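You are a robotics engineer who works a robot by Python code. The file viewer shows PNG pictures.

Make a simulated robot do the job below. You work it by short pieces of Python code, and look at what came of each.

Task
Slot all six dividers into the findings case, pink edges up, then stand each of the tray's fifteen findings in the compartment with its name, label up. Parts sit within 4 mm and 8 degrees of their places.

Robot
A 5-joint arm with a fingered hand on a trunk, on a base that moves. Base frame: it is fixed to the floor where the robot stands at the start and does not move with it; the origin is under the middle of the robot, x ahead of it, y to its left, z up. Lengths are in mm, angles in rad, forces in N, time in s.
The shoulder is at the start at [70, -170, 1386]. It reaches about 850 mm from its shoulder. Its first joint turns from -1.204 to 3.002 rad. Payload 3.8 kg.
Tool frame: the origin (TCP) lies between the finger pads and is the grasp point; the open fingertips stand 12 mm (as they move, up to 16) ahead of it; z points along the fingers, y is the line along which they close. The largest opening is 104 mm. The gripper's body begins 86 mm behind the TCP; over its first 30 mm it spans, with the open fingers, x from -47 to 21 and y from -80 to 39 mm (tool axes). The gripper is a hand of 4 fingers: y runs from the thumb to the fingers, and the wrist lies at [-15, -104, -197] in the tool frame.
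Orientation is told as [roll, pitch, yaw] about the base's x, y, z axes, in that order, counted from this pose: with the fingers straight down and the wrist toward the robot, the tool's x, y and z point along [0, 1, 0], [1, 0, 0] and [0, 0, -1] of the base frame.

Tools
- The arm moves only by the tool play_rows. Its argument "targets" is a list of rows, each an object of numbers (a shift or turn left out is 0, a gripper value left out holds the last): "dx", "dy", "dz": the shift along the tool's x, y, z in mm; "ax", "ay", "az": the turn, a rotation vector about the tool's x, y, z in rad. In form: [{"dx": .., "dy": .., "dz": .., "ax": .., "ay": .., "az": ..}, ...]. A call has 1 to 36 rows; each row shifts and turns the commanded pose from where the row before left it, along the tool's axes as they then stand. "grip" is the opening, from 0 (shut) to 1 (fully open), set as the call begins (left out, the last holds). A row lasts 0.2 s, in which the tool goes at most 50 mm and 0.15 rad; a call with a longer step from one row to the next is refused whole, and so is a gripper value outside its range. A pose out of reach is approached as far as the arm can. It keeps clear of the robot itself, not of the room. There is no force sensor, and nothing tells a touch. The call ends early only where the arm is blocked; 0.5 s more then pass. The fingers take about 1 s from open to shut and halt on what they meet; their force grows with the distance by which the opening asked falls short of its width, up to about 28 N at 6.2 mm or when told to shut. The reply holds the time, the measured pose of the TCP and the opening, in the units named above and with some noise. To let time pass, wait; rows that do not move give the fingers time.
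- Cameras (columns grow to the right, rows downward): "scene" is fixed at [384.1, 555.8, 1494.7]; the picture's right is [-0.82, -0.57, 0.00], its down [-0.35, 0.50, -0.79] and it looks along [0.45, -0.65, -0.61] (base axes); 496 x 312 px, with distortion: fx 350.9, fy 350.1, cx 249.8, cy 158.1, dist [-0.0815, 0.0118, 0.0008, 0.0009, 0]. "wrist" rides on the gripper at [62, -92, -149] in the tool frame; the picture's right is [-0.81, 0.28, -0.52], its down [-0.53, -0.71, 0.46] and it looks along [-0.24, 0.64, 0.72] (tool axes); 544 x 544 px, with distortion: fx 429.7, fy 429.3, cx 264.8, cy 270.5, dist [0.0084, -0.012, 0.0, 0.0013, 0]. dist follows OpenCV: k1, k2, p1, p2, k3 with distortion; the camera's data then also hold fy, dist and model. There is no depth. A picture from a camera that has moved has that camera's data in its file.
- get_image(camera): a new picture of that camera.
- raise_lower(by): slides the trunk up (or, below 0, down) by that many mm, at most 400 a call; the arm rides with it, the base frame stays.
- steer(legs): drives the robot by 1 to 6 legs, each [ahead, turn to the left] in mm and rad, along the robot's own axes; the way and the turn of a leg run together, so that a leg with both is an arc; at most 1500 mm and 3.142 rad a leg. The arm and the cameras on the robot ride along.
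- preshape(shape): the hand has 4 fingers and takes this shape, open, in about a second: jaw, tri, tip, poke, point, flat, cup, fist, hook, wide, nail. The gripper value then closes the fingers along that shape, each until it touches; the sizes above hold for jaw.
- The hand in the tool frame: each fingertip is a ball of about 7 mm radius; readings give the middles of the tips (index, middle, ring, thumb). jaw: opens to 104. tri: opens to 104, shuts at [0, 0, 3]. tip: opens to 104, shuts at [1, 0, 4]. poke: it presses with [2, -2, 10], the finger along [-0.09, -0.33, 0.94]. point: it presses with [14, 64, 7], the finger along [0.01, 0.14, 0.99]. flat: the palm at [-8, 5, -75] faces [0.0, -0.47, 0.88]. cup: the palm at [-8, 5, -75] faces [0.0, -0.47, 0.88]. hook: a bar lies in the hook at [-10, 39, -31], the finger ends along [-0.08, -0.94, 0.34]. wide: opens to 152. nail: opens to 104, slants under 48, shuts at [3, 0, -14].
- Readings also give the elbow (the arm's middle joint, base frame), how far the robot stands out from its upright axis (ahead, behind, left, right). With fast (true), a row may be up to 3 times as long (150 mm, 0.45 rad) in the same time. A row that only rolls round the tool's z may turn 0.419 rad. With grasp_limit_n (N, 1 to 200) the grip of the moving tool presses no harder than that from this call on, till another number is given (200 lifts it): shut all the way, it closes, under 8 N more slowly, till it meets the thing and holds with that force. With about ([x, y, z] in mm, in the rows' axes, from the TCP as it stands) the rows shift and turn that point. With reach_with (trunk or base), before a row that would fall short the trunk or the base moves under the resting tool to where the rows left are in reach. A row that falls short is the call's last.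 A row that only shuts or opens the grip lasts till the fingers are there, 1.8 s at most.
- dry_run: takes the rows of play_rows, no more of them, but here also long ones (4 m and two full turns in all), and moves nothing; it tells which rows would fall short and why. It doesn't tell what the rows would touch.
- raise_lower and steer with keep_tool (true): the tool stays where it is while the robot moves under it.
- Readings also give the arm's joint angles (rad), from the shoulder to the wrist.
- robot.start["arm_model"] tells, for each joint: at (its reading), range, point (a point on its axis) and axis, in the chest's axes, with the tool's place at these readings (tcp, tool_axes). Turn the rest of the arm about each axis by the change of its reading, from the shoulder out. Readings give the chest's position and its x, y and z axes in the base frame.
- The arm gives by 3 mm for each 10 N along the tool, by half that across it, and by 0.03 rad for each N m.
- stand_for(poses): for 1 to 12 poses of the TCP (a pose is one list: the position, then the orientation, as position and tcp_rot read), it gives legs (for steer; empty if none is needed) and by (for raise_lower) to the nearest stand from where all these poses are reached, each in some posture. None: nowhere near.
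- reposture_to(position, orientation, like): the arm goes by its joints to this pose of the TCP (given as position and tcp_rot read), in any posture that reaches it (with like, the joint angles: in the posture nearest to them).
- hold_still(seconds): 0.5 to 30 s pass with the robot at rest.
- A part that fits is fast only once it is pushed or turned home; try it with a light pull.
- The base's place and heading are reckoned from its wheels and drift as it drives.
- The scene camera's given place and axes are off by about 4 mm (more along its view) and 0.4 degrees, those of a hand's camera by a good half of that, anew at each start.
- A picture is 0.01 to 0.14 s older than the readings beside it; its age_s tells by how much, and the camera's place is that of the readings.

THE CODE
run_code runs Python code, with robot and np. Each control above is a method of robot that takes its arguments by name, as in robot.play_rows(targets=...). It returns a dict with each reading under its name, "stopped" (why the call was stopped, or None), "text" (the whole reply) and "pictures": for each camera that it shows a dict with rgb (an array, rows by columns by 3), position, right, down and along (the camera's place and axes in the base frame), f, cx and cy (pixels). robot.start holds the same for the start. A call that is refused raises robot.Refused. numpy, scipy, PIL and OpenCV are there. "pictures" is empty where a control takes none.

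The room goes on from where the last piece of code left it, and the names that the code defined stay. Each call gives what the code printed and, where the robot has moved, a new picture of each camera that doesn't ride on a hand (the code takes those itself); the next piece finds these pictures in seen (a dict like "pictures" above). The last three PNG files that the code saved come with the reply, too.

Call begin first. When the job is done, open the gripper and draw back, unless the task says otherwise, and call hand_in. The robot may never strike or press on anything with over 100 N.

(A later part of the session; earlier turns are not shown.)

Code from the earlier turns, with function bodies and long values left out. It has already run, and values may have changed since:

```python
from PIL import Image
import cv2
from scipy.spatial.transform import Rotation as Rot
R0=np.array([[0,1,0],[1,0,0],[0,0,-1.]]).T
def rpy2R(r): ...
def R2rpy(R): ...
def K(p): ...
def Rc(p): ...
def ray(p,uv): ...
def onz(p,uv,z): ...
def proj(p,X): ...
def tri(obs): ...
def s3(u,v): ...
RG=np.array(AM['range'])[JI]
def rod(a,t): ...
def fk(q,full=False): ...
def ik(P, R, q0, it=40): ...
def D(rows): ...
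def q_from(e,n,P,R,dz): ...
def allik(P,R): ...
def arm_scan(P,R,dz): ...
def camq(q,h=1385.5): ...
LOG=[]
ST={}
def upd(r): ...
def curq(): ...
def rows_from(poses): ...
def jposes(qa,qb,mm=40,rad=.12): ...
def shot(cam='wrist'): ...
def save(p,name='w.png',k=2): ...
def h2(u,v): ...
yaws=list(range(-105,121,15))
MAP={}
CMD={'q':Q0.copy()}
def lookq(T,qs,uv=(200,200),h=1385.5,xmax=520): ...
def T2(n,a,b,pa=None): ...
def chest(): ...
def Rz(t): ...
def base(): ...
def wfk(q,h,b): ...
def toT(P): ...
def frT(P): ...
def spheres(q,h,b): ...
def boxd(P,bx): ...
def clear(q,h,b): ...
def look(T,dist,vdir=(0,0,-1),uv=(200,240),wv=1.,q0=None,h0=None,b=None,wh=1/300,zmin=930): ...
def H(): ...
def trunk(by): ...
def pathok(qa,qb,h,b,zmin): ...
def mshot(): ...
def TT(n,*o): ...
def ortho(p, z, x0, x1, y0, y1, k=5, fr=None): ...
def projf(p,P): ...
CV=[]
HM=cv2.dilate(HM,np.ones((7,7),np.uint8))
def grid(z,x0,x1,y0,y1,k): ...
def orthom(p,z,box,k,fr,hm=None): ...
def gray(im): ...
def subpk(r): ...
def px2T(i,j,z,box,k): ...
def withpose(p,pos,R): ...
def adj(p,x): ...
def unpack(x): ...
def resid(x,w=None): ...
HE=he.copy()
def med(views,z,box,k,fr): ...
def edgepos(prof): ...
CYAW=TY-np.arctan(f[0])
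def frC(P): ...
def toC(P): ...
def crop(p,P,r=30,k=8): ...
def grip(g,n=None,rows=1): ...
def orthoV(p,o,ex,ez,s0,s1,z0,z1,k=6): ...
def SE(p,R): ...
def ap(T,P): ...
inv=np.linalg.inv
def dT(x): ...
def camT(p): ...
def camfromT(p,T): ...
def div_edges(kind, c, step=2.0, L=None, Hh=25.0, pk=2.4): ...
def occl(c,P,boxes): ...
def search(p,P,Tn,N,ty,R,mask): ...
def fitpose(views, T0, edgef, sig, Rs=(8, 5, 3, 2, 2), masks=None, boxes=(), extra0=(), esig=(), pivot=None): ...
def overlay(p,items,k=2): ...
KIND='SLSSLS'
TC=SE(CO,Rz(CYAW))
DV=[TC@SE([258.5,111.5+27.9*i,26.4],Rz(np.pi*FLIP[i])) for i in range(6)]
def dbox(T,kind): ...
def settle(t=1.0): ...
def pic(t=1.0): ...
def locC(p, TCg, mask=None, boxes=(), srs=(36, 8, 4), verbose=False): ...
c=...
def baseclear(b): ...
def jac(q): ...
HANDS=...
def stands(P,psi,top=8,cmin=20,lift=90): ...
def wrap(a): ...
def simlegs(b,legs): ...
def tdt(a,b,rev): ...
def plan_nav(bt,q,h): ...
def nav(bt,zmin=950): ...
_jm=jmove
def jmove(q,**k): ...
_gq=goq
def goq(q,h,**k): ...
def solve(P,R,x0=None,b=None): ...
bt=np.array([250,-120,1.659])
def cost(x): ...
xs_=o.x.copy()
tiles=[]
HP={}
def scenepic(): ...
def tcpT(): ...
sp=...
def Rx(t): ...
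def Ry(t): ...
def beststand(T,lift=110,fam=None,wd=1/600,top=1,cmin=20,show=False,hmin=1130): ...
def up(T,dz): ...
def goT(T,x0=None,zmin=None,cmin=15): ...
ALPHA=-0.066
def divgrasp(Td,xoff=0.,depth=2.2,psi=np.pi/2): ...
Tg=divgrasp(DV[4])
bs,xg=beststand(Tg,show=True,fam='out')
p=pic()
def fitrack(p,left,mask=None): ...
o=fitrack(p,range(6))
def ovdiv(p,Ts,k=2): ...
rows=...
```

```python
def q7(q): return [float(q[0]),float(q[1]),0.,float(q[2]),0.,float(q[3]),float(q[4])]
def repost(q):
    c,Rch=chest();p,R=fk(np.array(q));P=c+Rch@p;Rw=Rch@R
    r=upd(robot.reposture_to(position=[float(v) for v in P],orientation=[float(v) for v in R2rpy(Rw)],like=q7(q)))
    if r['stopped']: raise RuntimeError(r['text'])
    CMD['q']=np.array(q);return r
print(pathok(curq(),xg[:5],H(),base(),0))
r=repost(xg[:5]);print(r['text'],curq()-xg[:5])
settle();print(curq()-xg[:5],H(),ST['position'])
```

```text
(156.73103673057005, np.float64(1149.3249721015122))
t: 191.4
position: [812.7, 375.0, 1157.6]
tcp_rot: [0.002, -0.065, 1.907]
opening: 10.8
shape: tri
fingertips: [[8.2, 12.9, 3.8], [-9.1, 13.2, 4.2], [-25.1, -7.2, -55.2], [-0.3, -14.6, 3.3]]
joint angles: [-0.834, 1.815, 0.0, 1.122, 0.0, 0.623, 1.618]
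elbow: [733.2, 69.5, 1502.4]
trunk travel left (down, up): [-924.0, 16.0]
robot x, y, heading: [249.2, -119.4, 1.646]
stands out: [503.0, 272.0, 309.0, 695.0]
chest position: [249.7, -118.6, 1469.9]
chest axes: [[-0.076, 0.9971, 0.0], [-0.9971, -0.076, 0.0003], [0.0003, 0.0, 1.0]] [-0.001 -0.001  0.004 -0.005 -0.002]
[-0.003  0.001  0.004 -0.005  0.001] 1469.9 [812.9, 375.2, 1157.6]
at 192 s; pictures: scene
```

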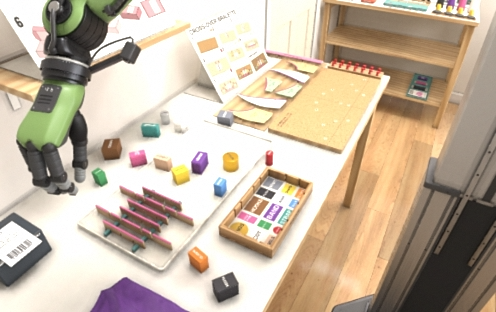

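```python
def jmove(q,grip=None,mm=20,rad=.05,check=True):
    q=np.array(q)
    if np.abs(q-CMD['q']).max()>.35: return repost(q)
    try: return _jm(q,grip=grip,mm=mm,rad=rad,check=check)
    except RuntimeError as e:
        print('rows refused:',str(e)[:200]);raise
goq=_gq
goq(xg[:5],xg[5]+150,zmin=960)
nav(bs)
goT(up(Tg,70),xg);grip(.10)
p=pic();print(ST['opening'],ST['fingertips'],ST['position'],Tg[:3,3])
def fitrack(p,left,mask=None):
    out={}
    for i in left:
        T,inf=fitpose([p],DV[i],lambda c:div_edges(KIND[i],c),[3,3,.5,.008,.002,.02],Rs=(12,8,5,3,2,2),masks=[HM if mask is None else mask],boxes=[dbox(DV[j],KIND[j]) for j in left if j!=i])
        out[i]=T;print(i,inf['n'],round(inf['med'],2),inf['dx'],inf['sd'][:3])
    return out
def ovdiv(p,Ts,k=2): return overlay(p,[(ap(T,div_edges(KIND[i],ap(inv(T),p['position']))[0]),(0,255,255)) for i,T in Ts.items()],k)
o=fitrack(p,range(6))
Image.fromarray(ovdiv(p,o)).save('a.png')
```

```text
nav [[-80.0, 0.0], [0.0, -0.23], [101.81, 0.0], [0.0, -0.02]] err [-0.422 -1.645  0.006]
9.8 [[8.1, 12.4, 4.6], [-8.9, 11.6, 4.6], [-25.1, -7.2, -55.2], [-0.2, -12.5, 2.9]] [938.0, 240.5, 919.8] [938.457 240.693 852.388]
0 0 9 [0. 0. 0. 0. 0. 0.] [3.  3.  0.5]
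1 0 9 [0. 0. 0. 0. 0. 0.] [3.  3.  0.5]
2 52 0.05 [ 1.642 -0.361  0.01   0.     0.    -0.01 ] [0.059 0.237 0.5  ]
3 170 0.1 [-1.936  4.932  0.875  0.003  0.001 -0.009] [0.057 0.08  0.237]
4 268 0.04 [-2.461  4.744  0.495  0.003  0.002 -0.009] [0.1   0.13  0.278]
5 148 0.05 [ 2.454 -4.554  0.432 -0.003  0.    -0.007] [0.074 0.262 0.431]
at 202 s; pictures: scene, a.png
```

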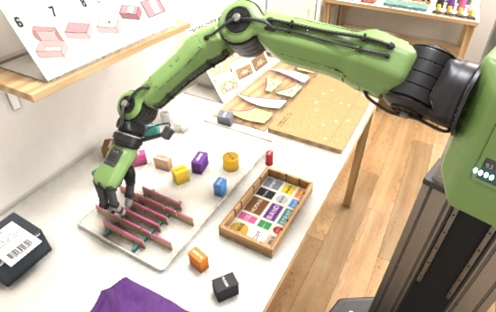

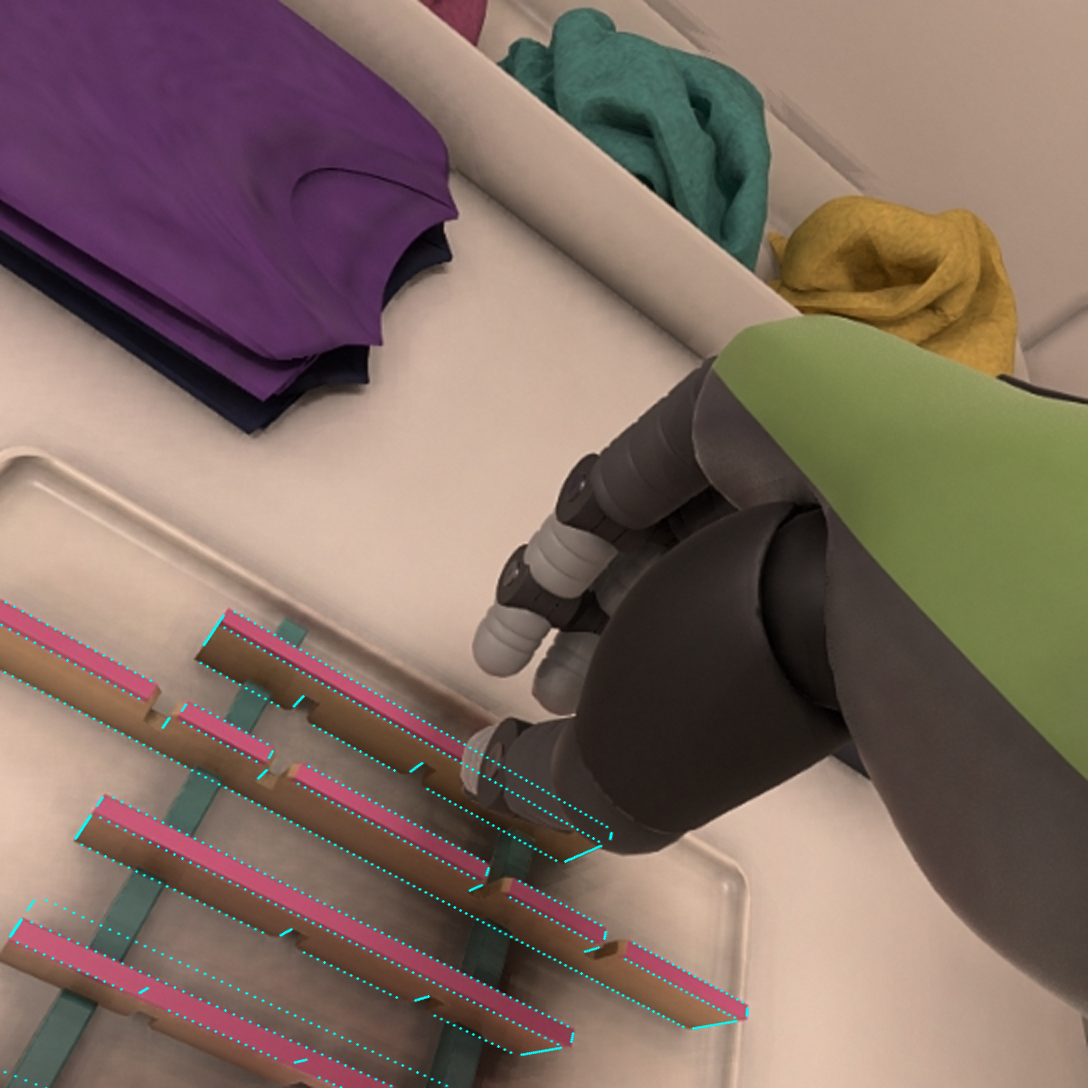

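```python
Xs=[inv(SE(c['st']['position'],rpy2R(c['st']['tcp_rot'])))@camT(c) for c in CV[4:]]
print(np.array([X[:3,3] for X in Xs]).mean(0),np.array([X[:3,3] for X in Xs]).std(0))
u_,_,v_=np.linalg.svd(np.mean([X[:3,:3] for X in Xs],0))
XN=SE(np.mean([X[:3,3] for X in Xs],0),u_@v_);XC=XN@dT(np.r_[HE[:3],HE[3:]/300]);print(XC)
def toolT(p): return camT(p)@inv(XC)
def mkmask(poly):
    m=np.zeros((544,544),np.uint8);cv2.fillPoly(m,[np.array(poly,np.int32)//2],1);return cv2.dilate(m,np.ones((9,9),np.uint8))
HMN=mkmask([(1088,385),(1000,368),(820,310),(750,320),(700,355),(600,445),(560,470),(548,520),(498,560),(470,625),(468,670),(475,720),(455,750),(465,800),(560,840),(620,858),(680,848),(840,760),(880,850),(940,930),(1088,1030)])
def tipsov(p,k=4):
    im=cv2.resize(p['rgb'],None,fx=k,fy=k,interpolation=cv2.INTER_CUBIC);Tt=toolT(p)
    for f in p['st']['fingertips']:
        P=ap(Tt,f);u,v=projf(p,P)[0];d=(P-p['position'])@p['along']
        cv2.circle(im,(int((u+.5)*k),int((v+.5)*k)),int(7*430/d*k),(0,255,0),1,cv2.LINE_AA)
    return im
def err(Ta,Tb): return np.r_[Ta[:3,3]-Tb[:3,3],Rot.from_matrix(Ta[:3,:3]@Tb[:3,:3].T).as_rotvec()]
def servo(e,mm=10,rad=.03):
    # e: wanted shift of the TCP and turn about it (base axes)
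    b=base();h=H();P,R=wfk(CMD['q'],h,b)
    x,r=solve(P+e[:3],Rot.from_rotvec(e[3:]).as_matrix()@R,np.r_[CMD['q'],h],b);assert r<.1,(r,x)
    dh=x[5]-h;mv=np.abs(x[:5]-CMD['q']).max()>2e-4
    if dh>.05:trunk(dh)
    if mv:jmove(x[:5],mm=mm,rad=rad)
    if dh<-.05:trunk(dh)
    return dh
def fitdiv(p,T0,kind,boxes=(),mask=None,sig=(3,3,.5,.008,.002,.02),Rs=(8,5,3,2,2)):
    return fitpose([p],T0,lambda c:div_edges(kind,c),list(sig),Rs=Rs,masks=[HMN if mask is None else mask],boxes=boxes)
Image.fromarray(tipsov(p)[1000:1750,800:1550]).save('a.png')
Td=o[4]
for hov in(40,20,20,20):
    Tg=divgrasp(Td);e=err(up(Tg,hov),toolT(p));print('e',e,'dh',servo(e))
    p=pic();Td,inf=fitdiv(p,Td,'L',[dbox(o[3],'S')]);print(inf['n'],inf['med'],Td[:3,3],inf['sd'][:3])
print(err(up(divgrasp(Td),20),toolT(p)))
Image.fromarray(ovdiv(p,{4:Td})).save('b.png')
```

```text
[  61.616  -92.117 -148.745] [0.848 0.774 0.696]
[[  -0.81    -0.534   -0.243   62.425]
 [   0.277   -0.713    0.644  -93.194]
 [  -0.517    0.454    0.726 -149.834]
 [   0.       0.       0.       1.   ]]
e [  3.282  -6.616 -26.696   0.002   0.003  -0.002] dh -23.78594799597272
315 0.036258413388534666 [939.898 234.572 854.624] [0.09  0.134 0.234]
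e [ -0.071  -1.033 -19.707   0.004   0.001  -0.002] dh -18.447843119577783
280 0.03972323424900792 [941.546 234.581 855.877] [0.077 0.137 0.207]
e [ 0.024  0.309 -0.215 -0.004 -0.003 -0.003] dh 0.701597792109169
277 0.03487278105850729 [942.122 234.54  856.029] [0.074 0.138 0.211]
e [-0.672  0.554  0.363  0.003  0.    -0.003] dh 0.9758178332001535
282 0.036366575079799374 [941.272 234.667 855.477] [0.082 0.14  0.218]
[ 0.431 -0.565  0.432  0.003  0.     0.007]
at 211 s; pictures: scene, a.png, b.png
```

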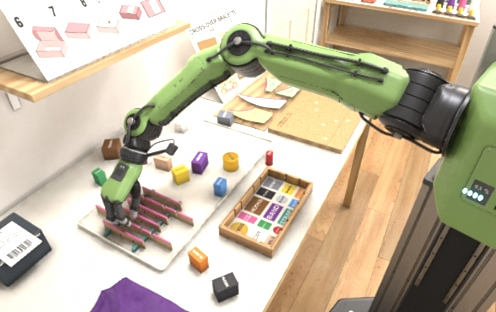

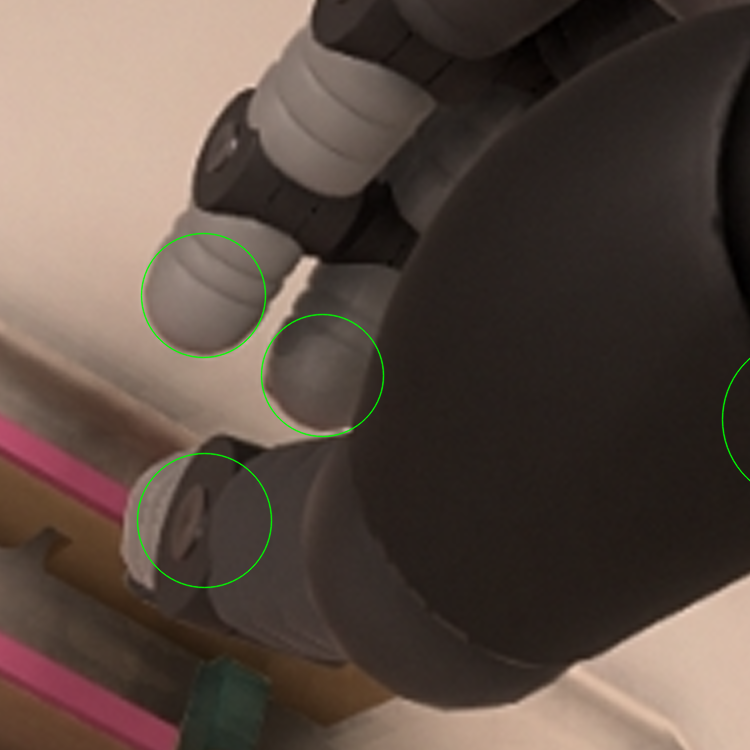

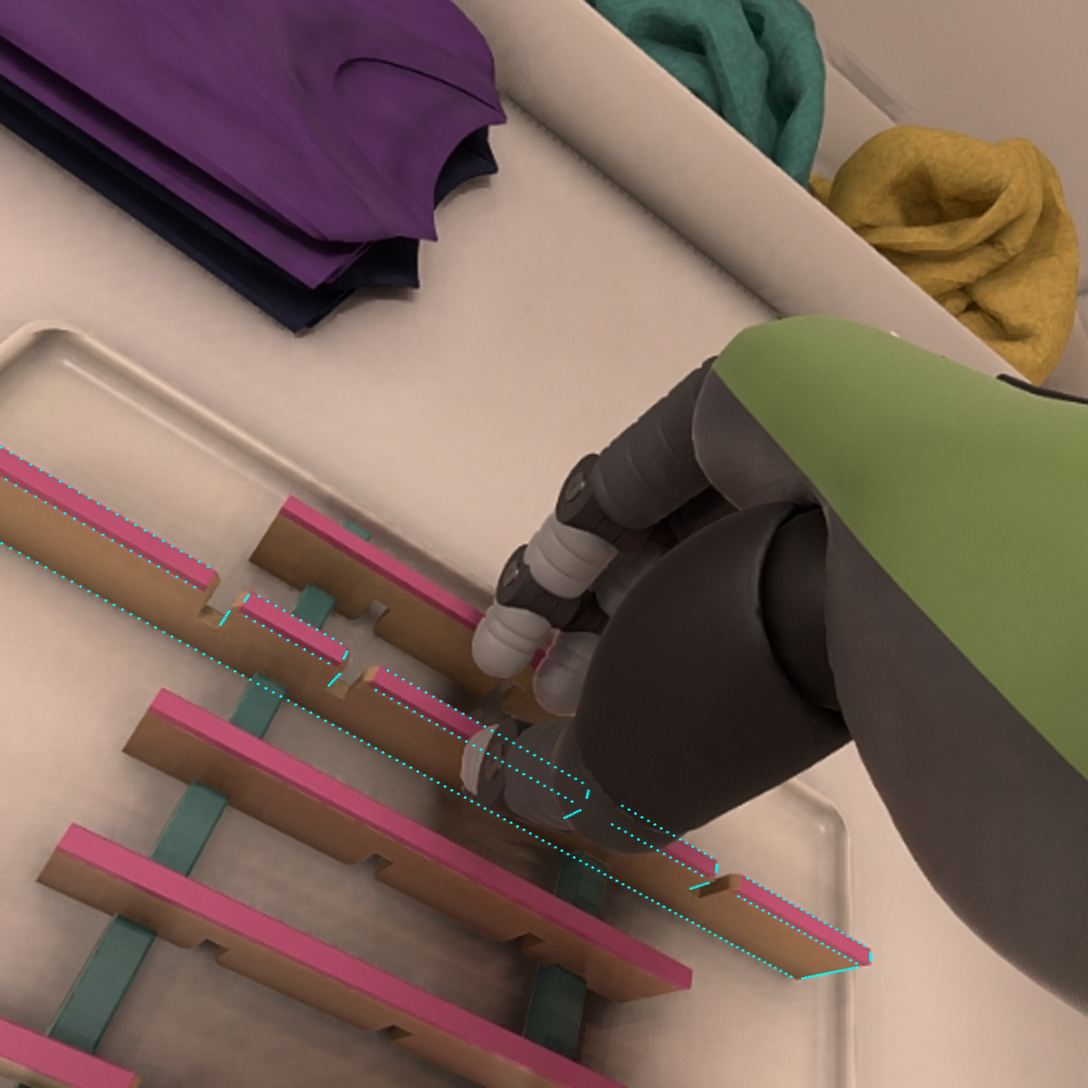

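```python
for dz in(-12,-8):
    trunk(dz);p=pic();Td,inf=fitdiv(p,up(Td,0),'L',[dbox(o[3],'S')]);e=err(divgrasp(Td),toolT(p));print(inf['n'],inf['med'],e,ST['fingertips'])
    print('tips in divider frame',ap(inv(Td)@toolT(p),ST['fingertips'])[[0,1,3]])
Image.fromarray(ovdiv(p,{4:Td})).save('b.png')
```

```text
269 0.03644783557257062 [ 0.728 -0.183 -7.701  0.005  0.002  0.008] [[8.1, 12.4, 4.6], [-8.9, 11.6, 4.6], [-25.1, -7.2, -55.2], [-0.2, -12.5, 2.9]]
tips in divider frame [[  8.702 -12.965   1.663]
 [ -8.291 -12.025   1.641]
 [  0.61   12.061   1.833]]
267 0.03977217412893266 [ 0.294 -0.127 -1.841 -0.007  0.003  0.007] [[8.1, 12.4, 4.6], [-9.2, 11.5, 4.4], [-25.1, -7.2, -55.2], [-0.2, -12.5, 2.9]]
tips in divider frame [[  8.284 -12.9    -4.109]
 [ -9.009 -11.873  -3.905]
 [  0.151  12.113  -4.129]]
at 215 s; pictures: scene, b.png
```

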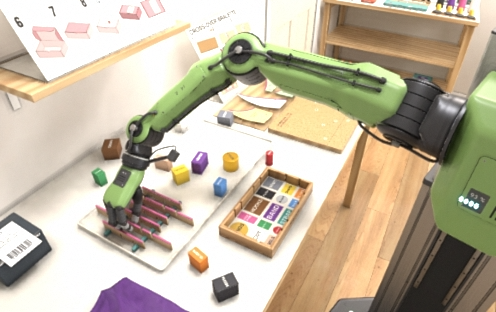

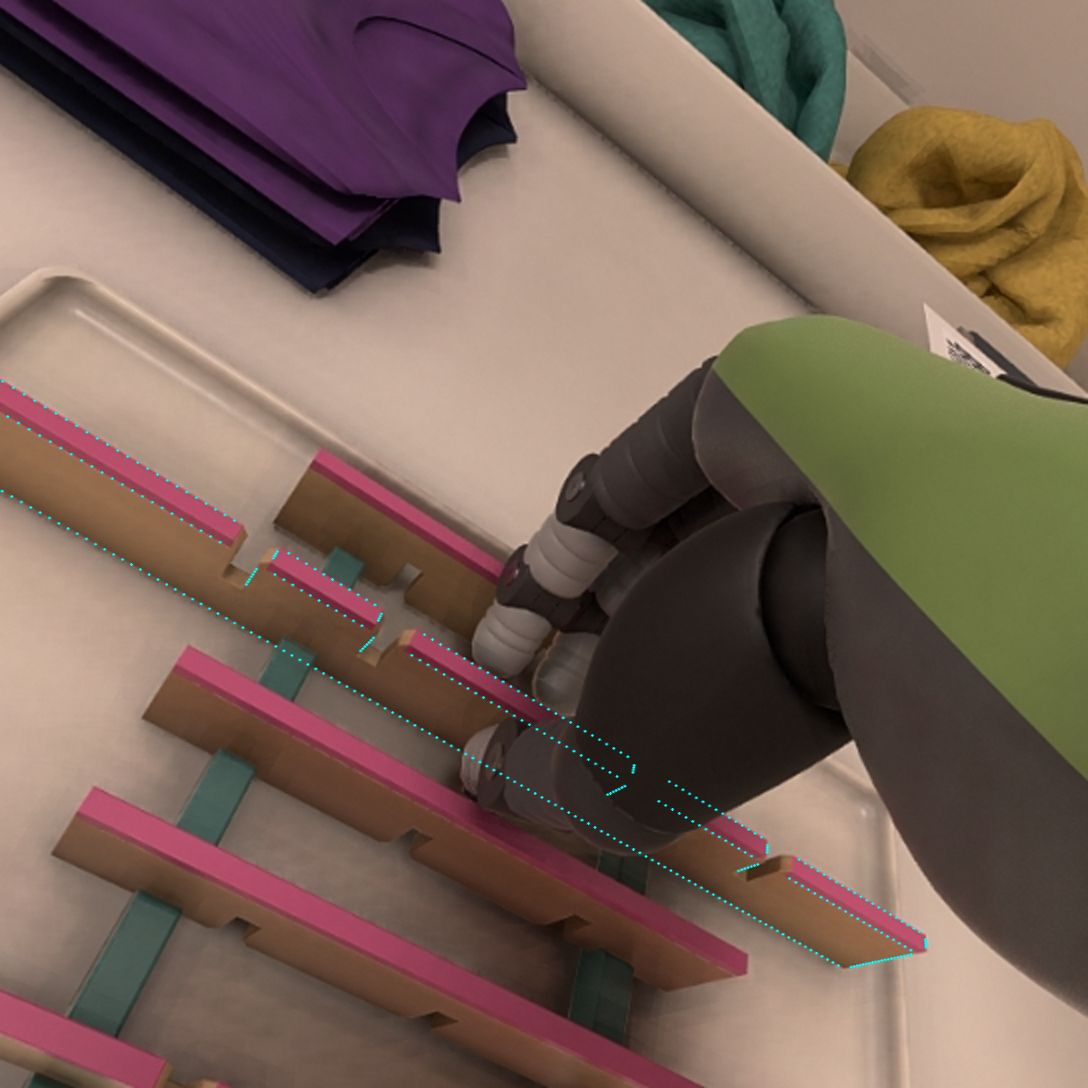

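```python
grip(.06,n=10);print(ST['opening'],ST['fingertips'])
trunk(-2.5);p=pic();Td,inf=fitdiv(p,Td,'L',[dbox(o[3],'S')]);print(inf['n'],inf['med'],err(divgrasp(Td),toolT(p)))
print('tips in divider frame',ap(inv(Td)@toolT(p),ST['fingertips'])[[0,1,3]])
grip(0,n=10);p=pic();print(ST['opening'],ST['fingertips'])
Td2,inf=fitdiv(p,Td,'L',[dbox(o[3],'S')],sig=(2,2,2,.08,.02,.03));print(inf['n'],inf['med'],inf['dx'],inf['sd'])
print('tips in divider frame',ap(inv(Td2)@toolT(p),ST['fingertips'])[[0,1,3]])
Image.fromarray(ovdiv(p,{4:Td2})).save('b.png')
```

```text
7.9 [[8.3, 9.3, 3.1], [-8.7, 8.5, 2.9], [-25.0, -6.9, -59.1], [0.6, -5.8, 1.4]]
252 0.12112878860661455 [-0.014  0.55  -0.793 -0.007  0.005  0.005]
tips in divider frame [[ 8.268 -9.08  -3.301]
 [-8.627 -7.82  -3.433]
 [ 0.44   7.143 -4.476]]
5.3 [[7.4, 8.0, 2.9], [-8.6, 8.1, 3.2], [-25.5, -4.3, -65.8], [0.4, -6.9, 2.1]]
265 0.19069164028595653 [ 0.034  0.326  0.062  0.036 -0.006  0.005] [0.073 0.212 0.249 0.003 0.002 0.002]
tips in divider frame [[ 7.476 -8.227 -3.142]
 [-8.527 -8.223 -3.214]
 [ 0.596  6.655 -4.834]]
at 219 s; pictures: scene, b.png
```

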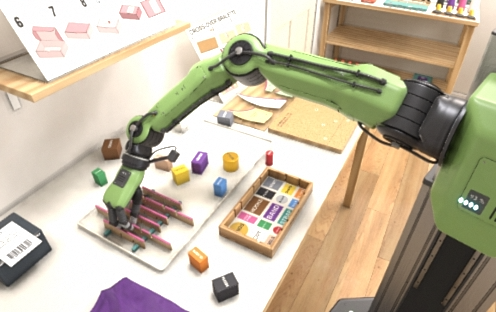

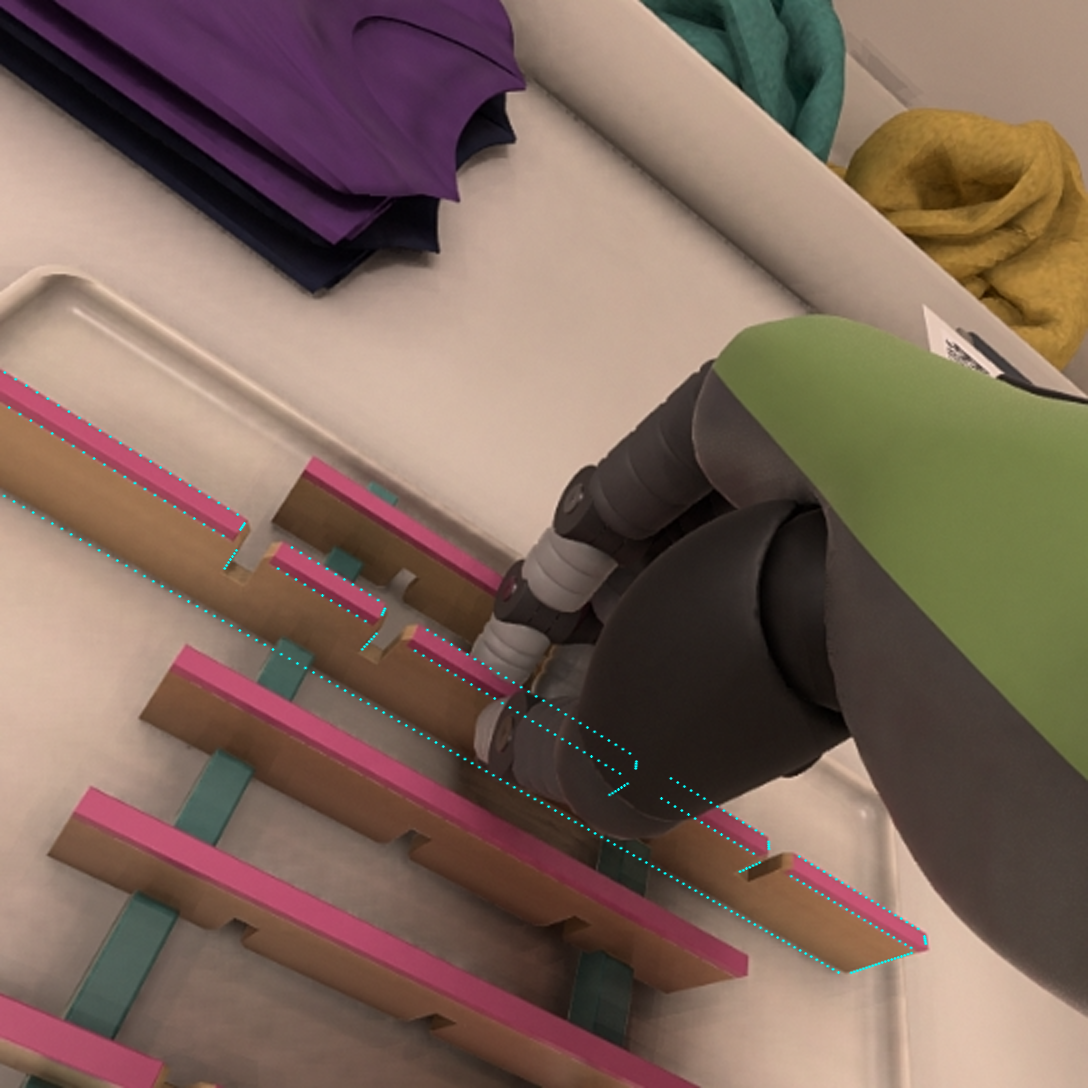

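```python
for r0 in(.05,.1,.15):
    T3,inf=fitdiv(p,Td2@dT([0,0,0,r0,0,0]),'L',[dbox(o[3],'S')],sig=(2,2,2,.08,.02,.03));print(inf['n'],inf['med'],inf['inl'],err(T3,DV[4]))
grip(.095);trunk(25);p=pic();Td,inf=fitdiv(p,Td,'L',[dbox(o[3],'S')],sig=(3,3,2,.05,.002,.02));print(inf['med'],err(Td,DV[4]))
Rref=Td.copy()
def relpose():
    global p,Td
    p=pic();Td,inf=fitdiv(p,Rref,'L',[dbox(o[3],'S')],sig=(3,3,2,.03,.003,.02));T=Rref@inv(Td)@toolT(p);return T
Ta=relpose()
for dz in(-1,-1,-2,-3,-5,1,1,2,3,5,10,-10):
    trunk(dz);Tb=relpose();print(dz,err(Tb,Ta),H(),ST['trunk travel left (down, up)']);Ta=Tb
```

```text
264 0.18156188922402905 0.8068181818181818 [ 1.912 -4.677  1.318 -0.102 -0.    -0.005]
264 0.20119028543416798 0.7992424242424242 [ 1.921 -4.656  1.293 -0.102 -0.    -0.005]
264 0.19200516317247113 0.803030303030303 [ 1.927 -4.638  1.266 -0.102 -0.001 -0.005]
0.031830793169666596 [ 3.219 -6.648  1.291  0.001  0.002 -0.007]
-1 [ 0.001  0.007  0.01  -0.    -0.     0.   ] 1194.7 [-646.0, 294.0]
-1 [ 0.121 -0.221 -1.168 -0.001 -0.003 -0.003] 1194.7 [-645.0, 295.0]
-2 [-0.404  0.801 -2.257 -0.001 -0.     0.   ] 1192.3 [-643.0, 297.0]
-3 [ 0.248 -0.106 -3.125  0.001  0.002  0.001] 1186.8 [-640.0, 300.0]
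-5 [ 0.007 -0.424 -4.861 -0.001 -0.002 -0.001] 1183.5 [-635.0, 305.0]
1 [ 0.147 -0.06   0.928  0.001  0.002  0.001] 1183.5 [-636.0, 304.0]
1 [-0.234  0.852  0.753  0.     0.     0.   ] 1183.5 [-637.0, 303.0]
2 [-0.11  -0.143  1.978 -0.     0.001  0.001] 1186.2 [-639.0, 301.0]
3 [-0.083 -0.581  3.14   0.    -0.001 -0.001] 1190.5 [-642.0, 298.0]
5 [ 0.291 -0.119  4.859  0.001  0.001  0.001] 1193.8 [-647.0, 293.0]
10 [ 0.031  0.612 10.072  0.001  0.     0.001] 1202.9 [-657.0, 283.0]
-10 [-0.145 -0.449 -9.478 -0.001 -0.001 -0.001] 1196.5 [-647.0, 293.0]
at 243 s; pictures: scene
```

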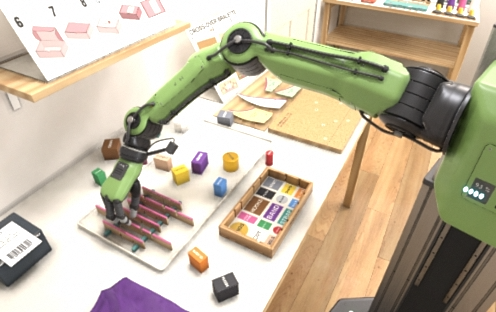

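```python
LEFT=[0,1,2,3,4,5]
def seediv(i,T0,sig=(3,3,1,.02,.003,.02),Rs=(8,5,3,2,2)):
    p=pic();bx=[dbox(SE(T0[:3,3]+Rz(CYAW)[:,1]*27.9*(j-i),Rz(CYAW)),KIND[j]) for j in LEFT if j!=i]
    T,inf=fitdiv(p,T0,KIND[i],bx,sig=sig,Rs=Rs);return p,T,inf
def flat(T): 
    return SE(T[:3,3],Rz(np.arctan2(T[1,0],T[0,0])))
def biased(Td,xoff=0,depth=2.6,bias=-1.3): return divgrasp(flat(Td),xoff,depth)@SE([0,bias,0],np.eye(3))
for it in range(2):
    p,Td,inf=seediv(4,flat(Td));e=err(up(biased(Td),12),toolT(p));print(e);servo(e)
p,Td,inf=seediv(4,flat(Td));e=err(biased(Td),toolT(p));print(e,ST['fingertips'])
trunk(e[2]);p,Td,inf=seediv(4,flat(Td));print(err(biased(Td),toolT(p)),ST['fingertips']);print(ap(inv(Td)@toolT(p),ST['fingertips'])[[0,1,3]])
Image.fromarray(ovdiv(p,{4:Td})).save('a.png')
```

```text
[  0.486  -1.588 -11.287  -0.001  -0.      0.005]
[ 0.105  0.425  0.276 -0.     0.004 -0.   ]
[  0.023   0.113 -12.205  -0.      0.004  -0.001] [[9.0, 12.0, 3.7], [-9.1, 11.6, 4.0], [-25.2, -7.0, -55.6], [-0.4, -12.4, 3.4]]
[-0.471 -1.272 -2.103 -0.006  0.003 -0.004] [[9.0, 12.0, 3.7], [-9.2, 10.9, 3.3], [-25.2, -7.0, -55.6], [-0.4, -12.4, 3.4]]
[[  8.461 -12.126  -3.475]
 [ -9.742 -11.066  -3.088]
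 [ -1.031  12.202  -4.831]]
at 250 s; pictures: scene, a.png
```

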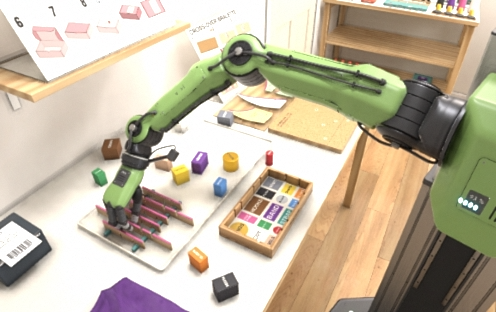

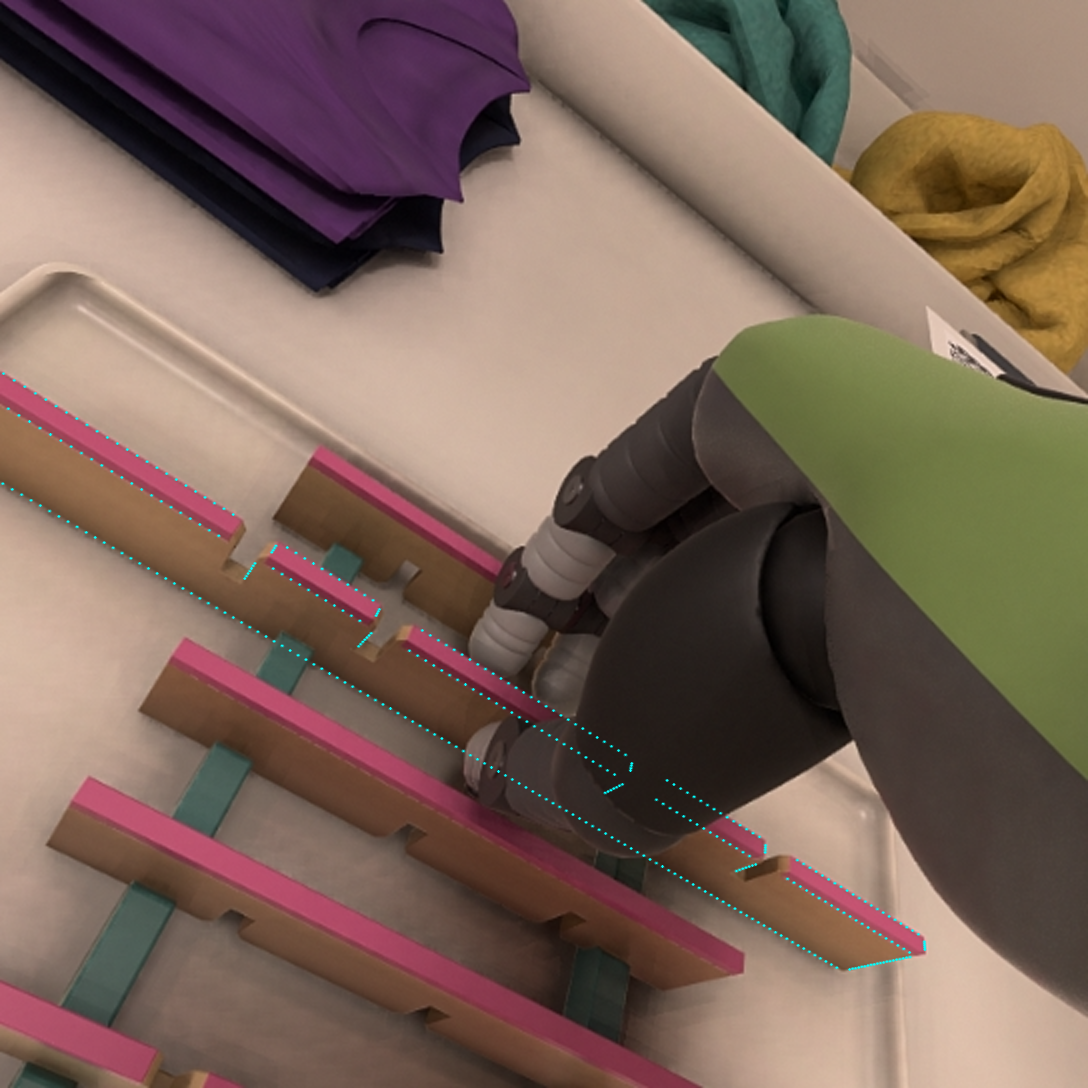

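```python
grip(0,n=8);p=pic();print(ST['opening'],ST['fingertips'])
def inhand(p,TH0,kind,sig=(2,2,2,.1,.02,.03),Rs=(8,5,3,2,2),boxes=()):
    Tt=toolT(p);T,inf=fitdiv(p,Tt@TH0,kind,boxes,sig=sig,Rs=Rs);return inv(Tt)@T,inf
TH=inv(toolT(p))@Td
def desc(T): return np.r_[T[:3,3],Rot.from_matrix(T[:3,:3]).as_euler('xyz')]
TH,inf=inhand(p,TH,'L');print(inf['n'],inf['med'],ap(inv(TH),ST['fingertips'])[[0,1,3]],desc(toolT(p)@TH))
for dz in(3,3):
    trunk(dz);p=pic(1.5);TH,inf=inhand(p,TH,'L');print(ST['opening'],inf['n'],inf['med'],ap(inv(TH),ST['fingertips'])[[0,1,3]],desc(toolT(p)@TH))
Image.fromarray(ovdiv(p,{4:toolT(p)@TH})).save('a.png')
```

```text
1.4 [[8.9, 5.6, 3.6], [-8.9, 7.0, 2.5], [-24.0, -5.1, -64.7], [-0.2, -7.2, 3.3]]
259 0.06682425012418194 [[ 8.39  -7.258 -5.082]
 [-9.386 -8.384 -3.422]
 [-0.631  5.567 -6.011]] [941.989 233.401 855.513   0.041  -0.023  -3.053]
1.4 239 0.04316654533750118 [[ 8.316 -7.153 -5.336]
 [-9.459 -8.278 -3.66 ]
 [-0.672  5.719 -5.854]] [941.712 232.564 857.844   0.015  -0.028  -3.05 ]
1.4 263 0.050369697953606914 [[ 8.309 -8.034 -5.992]
 [-9.448 -8.909 -4.011]
 [-0.56   4.899 -6.893]] [942.689 232.759 860.833   0.055  -0.045  -3.04 ]
at 257 s; pictures: scene, a.png
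```

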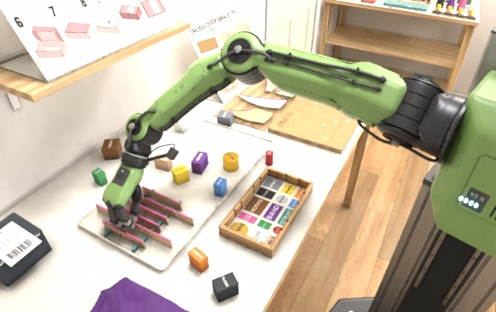

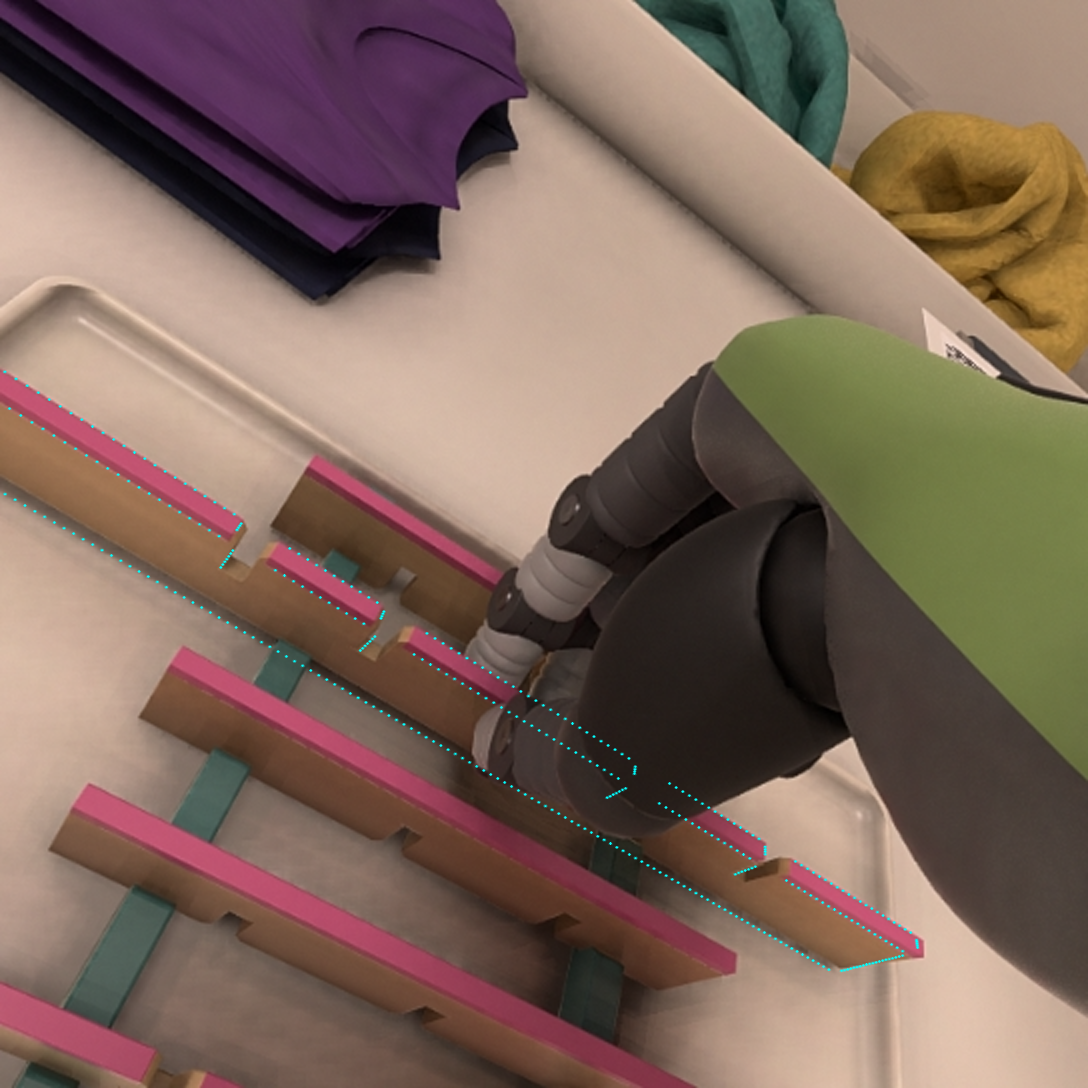

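```python
trunk(45);LEFT=[0,1,2,3,5];p=pic()
def score(p,T,edgef,mask,boxes=()):
    P,Tn,N,ty=edgef(ap(inv(T),p['position']));Pw=ap(T,P);ok,q,n,w=search(p,Pw,Tn@T[:3,:3].T,N@T[:3,:3].T,ty,2,mask)
    ok&=~occl(p['position'],Pw,boxes);r=((projf(p,Pw)-q)*n).sum(1);return float((ok*w*np.exp(-r*r/.18)).sum())
def inhand(p,TH0,kind,starts=None,sig=(2,1.5,2,.1,.015,.015),boxes=(),show=False):
    Tt=toolT(p);ef=lambda c:div_edges(kind,c);res=[]
    for st in starts or[(0,0)]:
        T,inf=fitpose([p],Tt@TH0@dT([0,0,0,st[0],st[1],0]),ef,list(sig),Rs=(6,4,3,2,2),masks=[HMN],boxes=boxes)
        inf['sc']=score(p,T,ef,HMN,boxes);res.append((inf['sc'],inv(Tt)@T,inf))
        if show:print(st,round(inf['sc'],1),inf['n'],round(inf['med'],3),desc(T),inf['sd'])
    res.sort(key=lambda t:-t[0]);return res[0][1],res[0][2]
TH0=inv(divgrasp(flat(Td)))@flat(Td)
STARTS=[(r,q) for r in(-.08,0,.08) for q in(-.02,0,.02)]
TH,inf=inhand(p,TH0,'L',STARTS,show=True);print(ap(inv(TH),ST['fingertips'])[[0,1,3]])
Image.fromarray(ovdiv(p,{4:toolT(p)@TH},3)[450:1550,:1500]).save('a.png')
```

```text
(-0.08, -0.02) 248.5 270 0.045 [942.244 232.963 904.296  -0.023  -0.03   -3.053] [0.06  0.147 0.238 0.002 0.002 0.001]
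(-0.08, 0) 248.0 270 0.054 [942.244 232.976 904.287  -0.023  -0.03   -3.053] [0.059 0.147 0.238 0.002 0.002 0.001]
(-0.08, 0.02) 248.0 270 0.047 [942.241 233.038 904.2    -0.023  -0.029  -3.053] [0.056 0.146 0.238 0.002 0.002 0.001]
(0, -0.02) 248.5 270 0.043 [942.238 232.953 904.309  -0.024  -0.03   -3.052] [0.059 0.165 0.225 0.002 0.002 0.001]
(0, 0) 247.5 270 0.043 [942.231 232.974 904.284  -0.023  -0.029  -3.053] [0.057 0.163 0.223 0.002 0.002 0.001]
(0, 0.02) 248.2 270 0.046 [942.227 233.008 904.241  -0.023  -0.029  -3.053] [0.055 0.164 0.224 0.002 0.002 0.001]
(0.08, -0.02) 248.6 270 0.043 [942.233 232.952 904.312  -0.023  -0.03   -3.053] [0.059 0.182 0.211 0.002 0.002 0.001]
(0.08, 0) 248.3 270 0.043 [942.228 232.986 904.267  -0.023  -0.029  -3.053] [0.057 0.182 0.211 0.002 0.002 0.001]
(0.08, 0.02) 246.3 270 0.044 [942.23  233.02  904.221  -0.023  -0.029  -3.053] [0.056 0.181 0.211 0.002 0.002 0.001]
[[ 8.656 -6.661 -4.553]
 [-9.749 -7.806 -4.343]
 [-0.401  6.173 -4.585]]
at 259 s; pictures: scene, a.png
```

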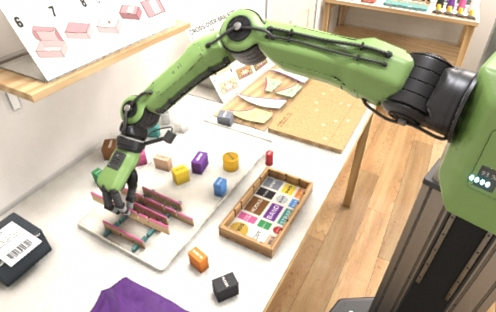

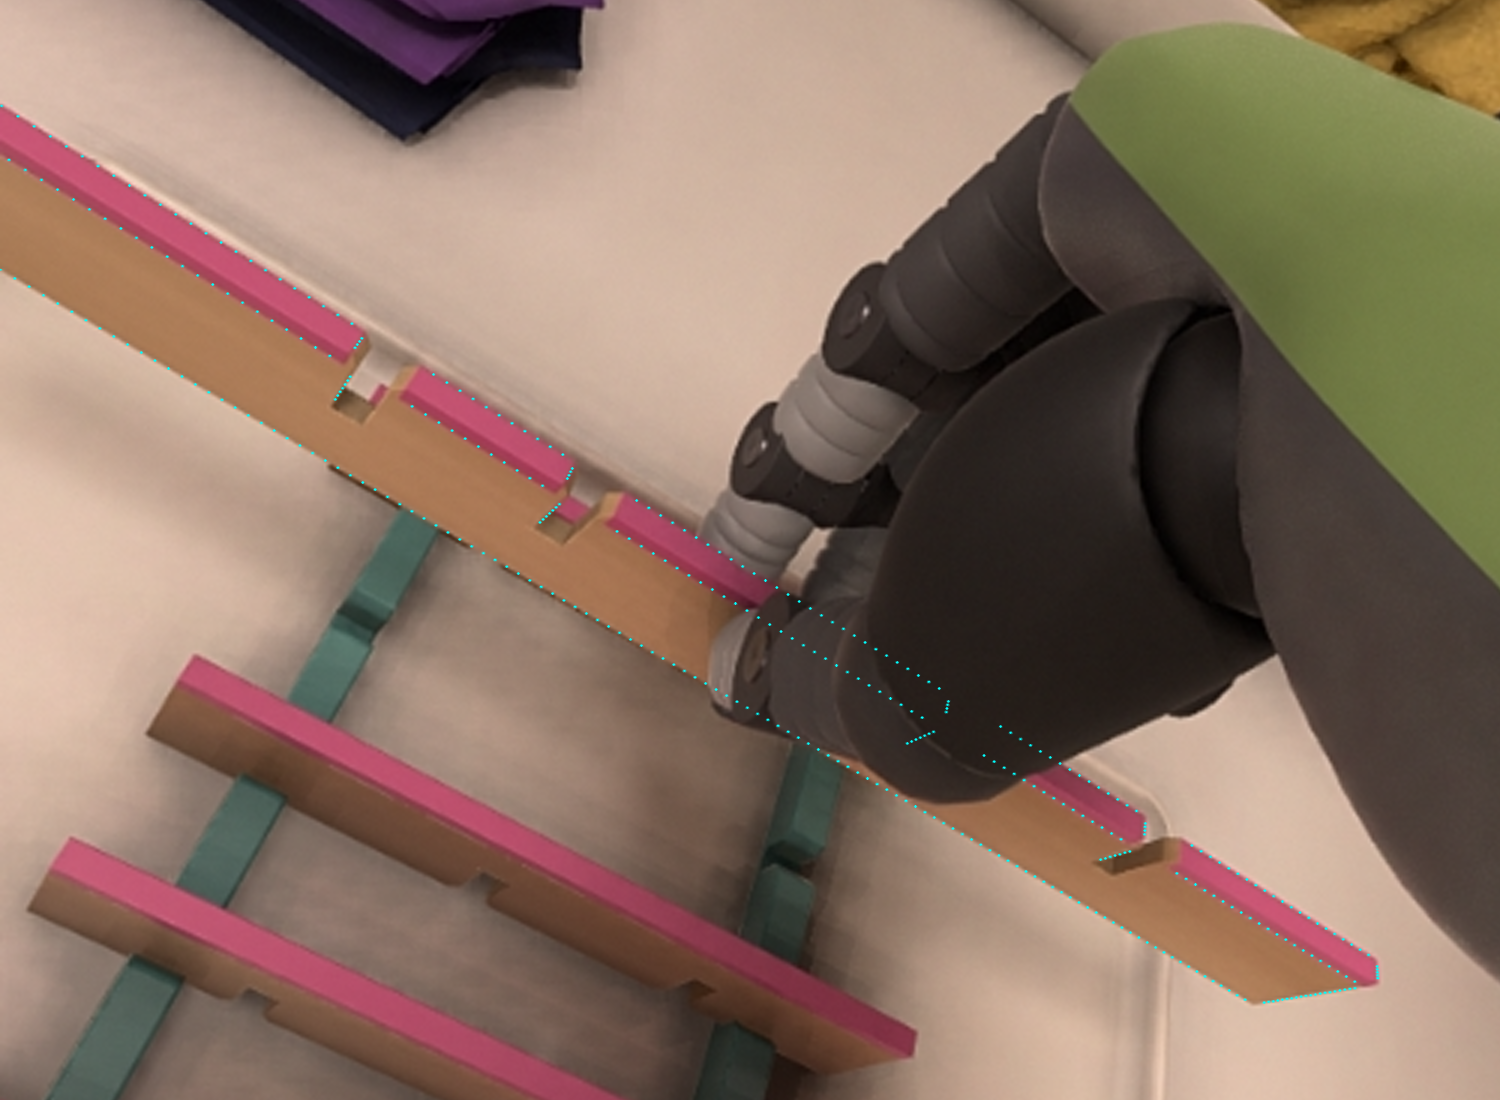

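```python
HANDS0=HANDS.copy()
def sethold(l=0):
    global HANDS
    HANDS=np.vstack([HANDS0]+([[[l,0,-10,15],[-l,0,-10,15]]] if l else []))
def transit(Tgoal,hover=70,fam=None,zc=985,wd=1/600,stand=None):
    bs,xg=stand or beststand(Tgoal,fam=fam,show=True,lift=hover+45,wd=wd)
    z=wfk(CMD['q'],H(),base())[0][2]
    if z<zc: trunk(min(zc-z,1484-H()))
    hq=min(1484,xg[5]+zc-Tgoal[2,3]);hm=max(hq,H())
    if pathok(CMD['q'],xg[:5],hm,base(),0)[0]>40 and plan_nav(bs,xg[:5],hq) is not None:
        goq(xg[:5],hq,zmin=945,cmin=30);nav(bs)
    else:
        nav(bs);goq(xg[:5],hq,zmin=945,cmin=30)
    return goT(up(Tgoal,hover),np.r_[xg[:5],xg[5]+hover])
sethold(122)
GOAL=SE([-32,0,26],Rz(np.pi/2))
x=transit(TC@GOAL@inv(TH),hover=60,fam='out')
PLACED=[]
def seecase(kind,starts=None,srs=(36,8,4)):
    global TH,TC
    p=pic();TH,inf=inhand(p,TH,kind,starts,sig=(1.5,1.5,1.5,.05,.02,.02))
    Td=inv(TC)@toolT(p)@TH
    bx=[(Td@SE([0,0,-13],np.eye(3)),[124 if kind=='L' else 67,6,17])]+PLACED
    c,ci=locC(p,TC,HMN,bx,srs)
    if c is None: raise RuntimeError(ci)
    TC=ci['TC'];Tc=toolT(c)@TH
    print('div',inf['n'],round(inf['med'],2),round(inf['sc']),'case',ci['n'],ci['med'],'err',err(Tc,GOAL))
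    return c,Tc
c,Tc=seecase('L');print(TH,ST['opening'])
Image.fromarray(ovdiv(c,{4:Tc})).save('a.png')
```

```text
stand [  2.295 325.92    0.871] [  -0.84     1.181    0.98     0.066    1.776 1363.22 ] (175, -725, -45) [  0.23  71.96 110.18]
Traceback (most recent call last):
  File "code46", line 18, in <module>
    x=transit(TC@GOAL@inv(TH),hover=60,fam='out')
  File "code46", line 14, in transit
    nav(bs);goq(xg[:5],hq,zmin=945,cmin=30)
    ~~~^^^^
  File "code33", line 36, in nav
    if r['stopped']: raise RuntimeError(r['text'])
                     ^^^^^^^^^^^^^^^^^^^^^^^^^^^^^
RuntimeError: t: 269.5
position: [444.7, 773.4, 980.3]
tcp_rot: [-0.006, -0.08, 2.364]
opening: 1.4
shape: tri
fingertips: [[9.9, 9.1, 4.4], [-8.8, 3.4, 2.3], [-25.2, -4.9, -65.2], [1.0, -8.5, 3.0]]
joint angles: [-0.826, 1.778, 0.0, 1.117, 0.0, 0.613, 1.595]
elbow: [513.4, 461.2, 1327.5]
trunk travel left (down, up): [-752.0, 188.0]
robot x, y, heading: [156.8, 81.5, 2.126]
stands out: [487.0, 272.0, 309.0, 699.0]
chest position: [158.8, 80.3, 1299.5]
chest axes: [[-0.5241, 0.8517, 0.0007], [-0.8517, -0.5241, -0.0001], [0.0003, -0.0007, 1.0]]
stopped in leg 2: the robot was blocked (the scanner: something stands in an arm's way); the commanded pose is now the measured one
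at 270 s; pictures: scene
```

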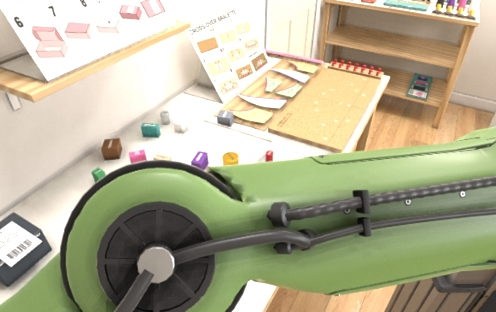

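```python
p=pic(.5);save(p,'a.png');print(ST['fingertips'],ST['opening'],base(),ST['position'])
print(plan_nav.__name__,LOG[-3]['robot x, y, heading'],LOG[-2]['robot x, y, heading'])
```

```text
[[9.9, 9.1, 4.4], [-8.8, 3.4, 2.3], [-25.2, -4.9, -65.2], [1.0, -8.5, 3.0]] 1.4 [158.8    80.3     2.122] [444.8, 773.3, 980.4]
plan_nav [270.8, -99.3, 1.4] [156.8, 81.5, 2.126]
at 270 s; pictures: scene, a.png
```

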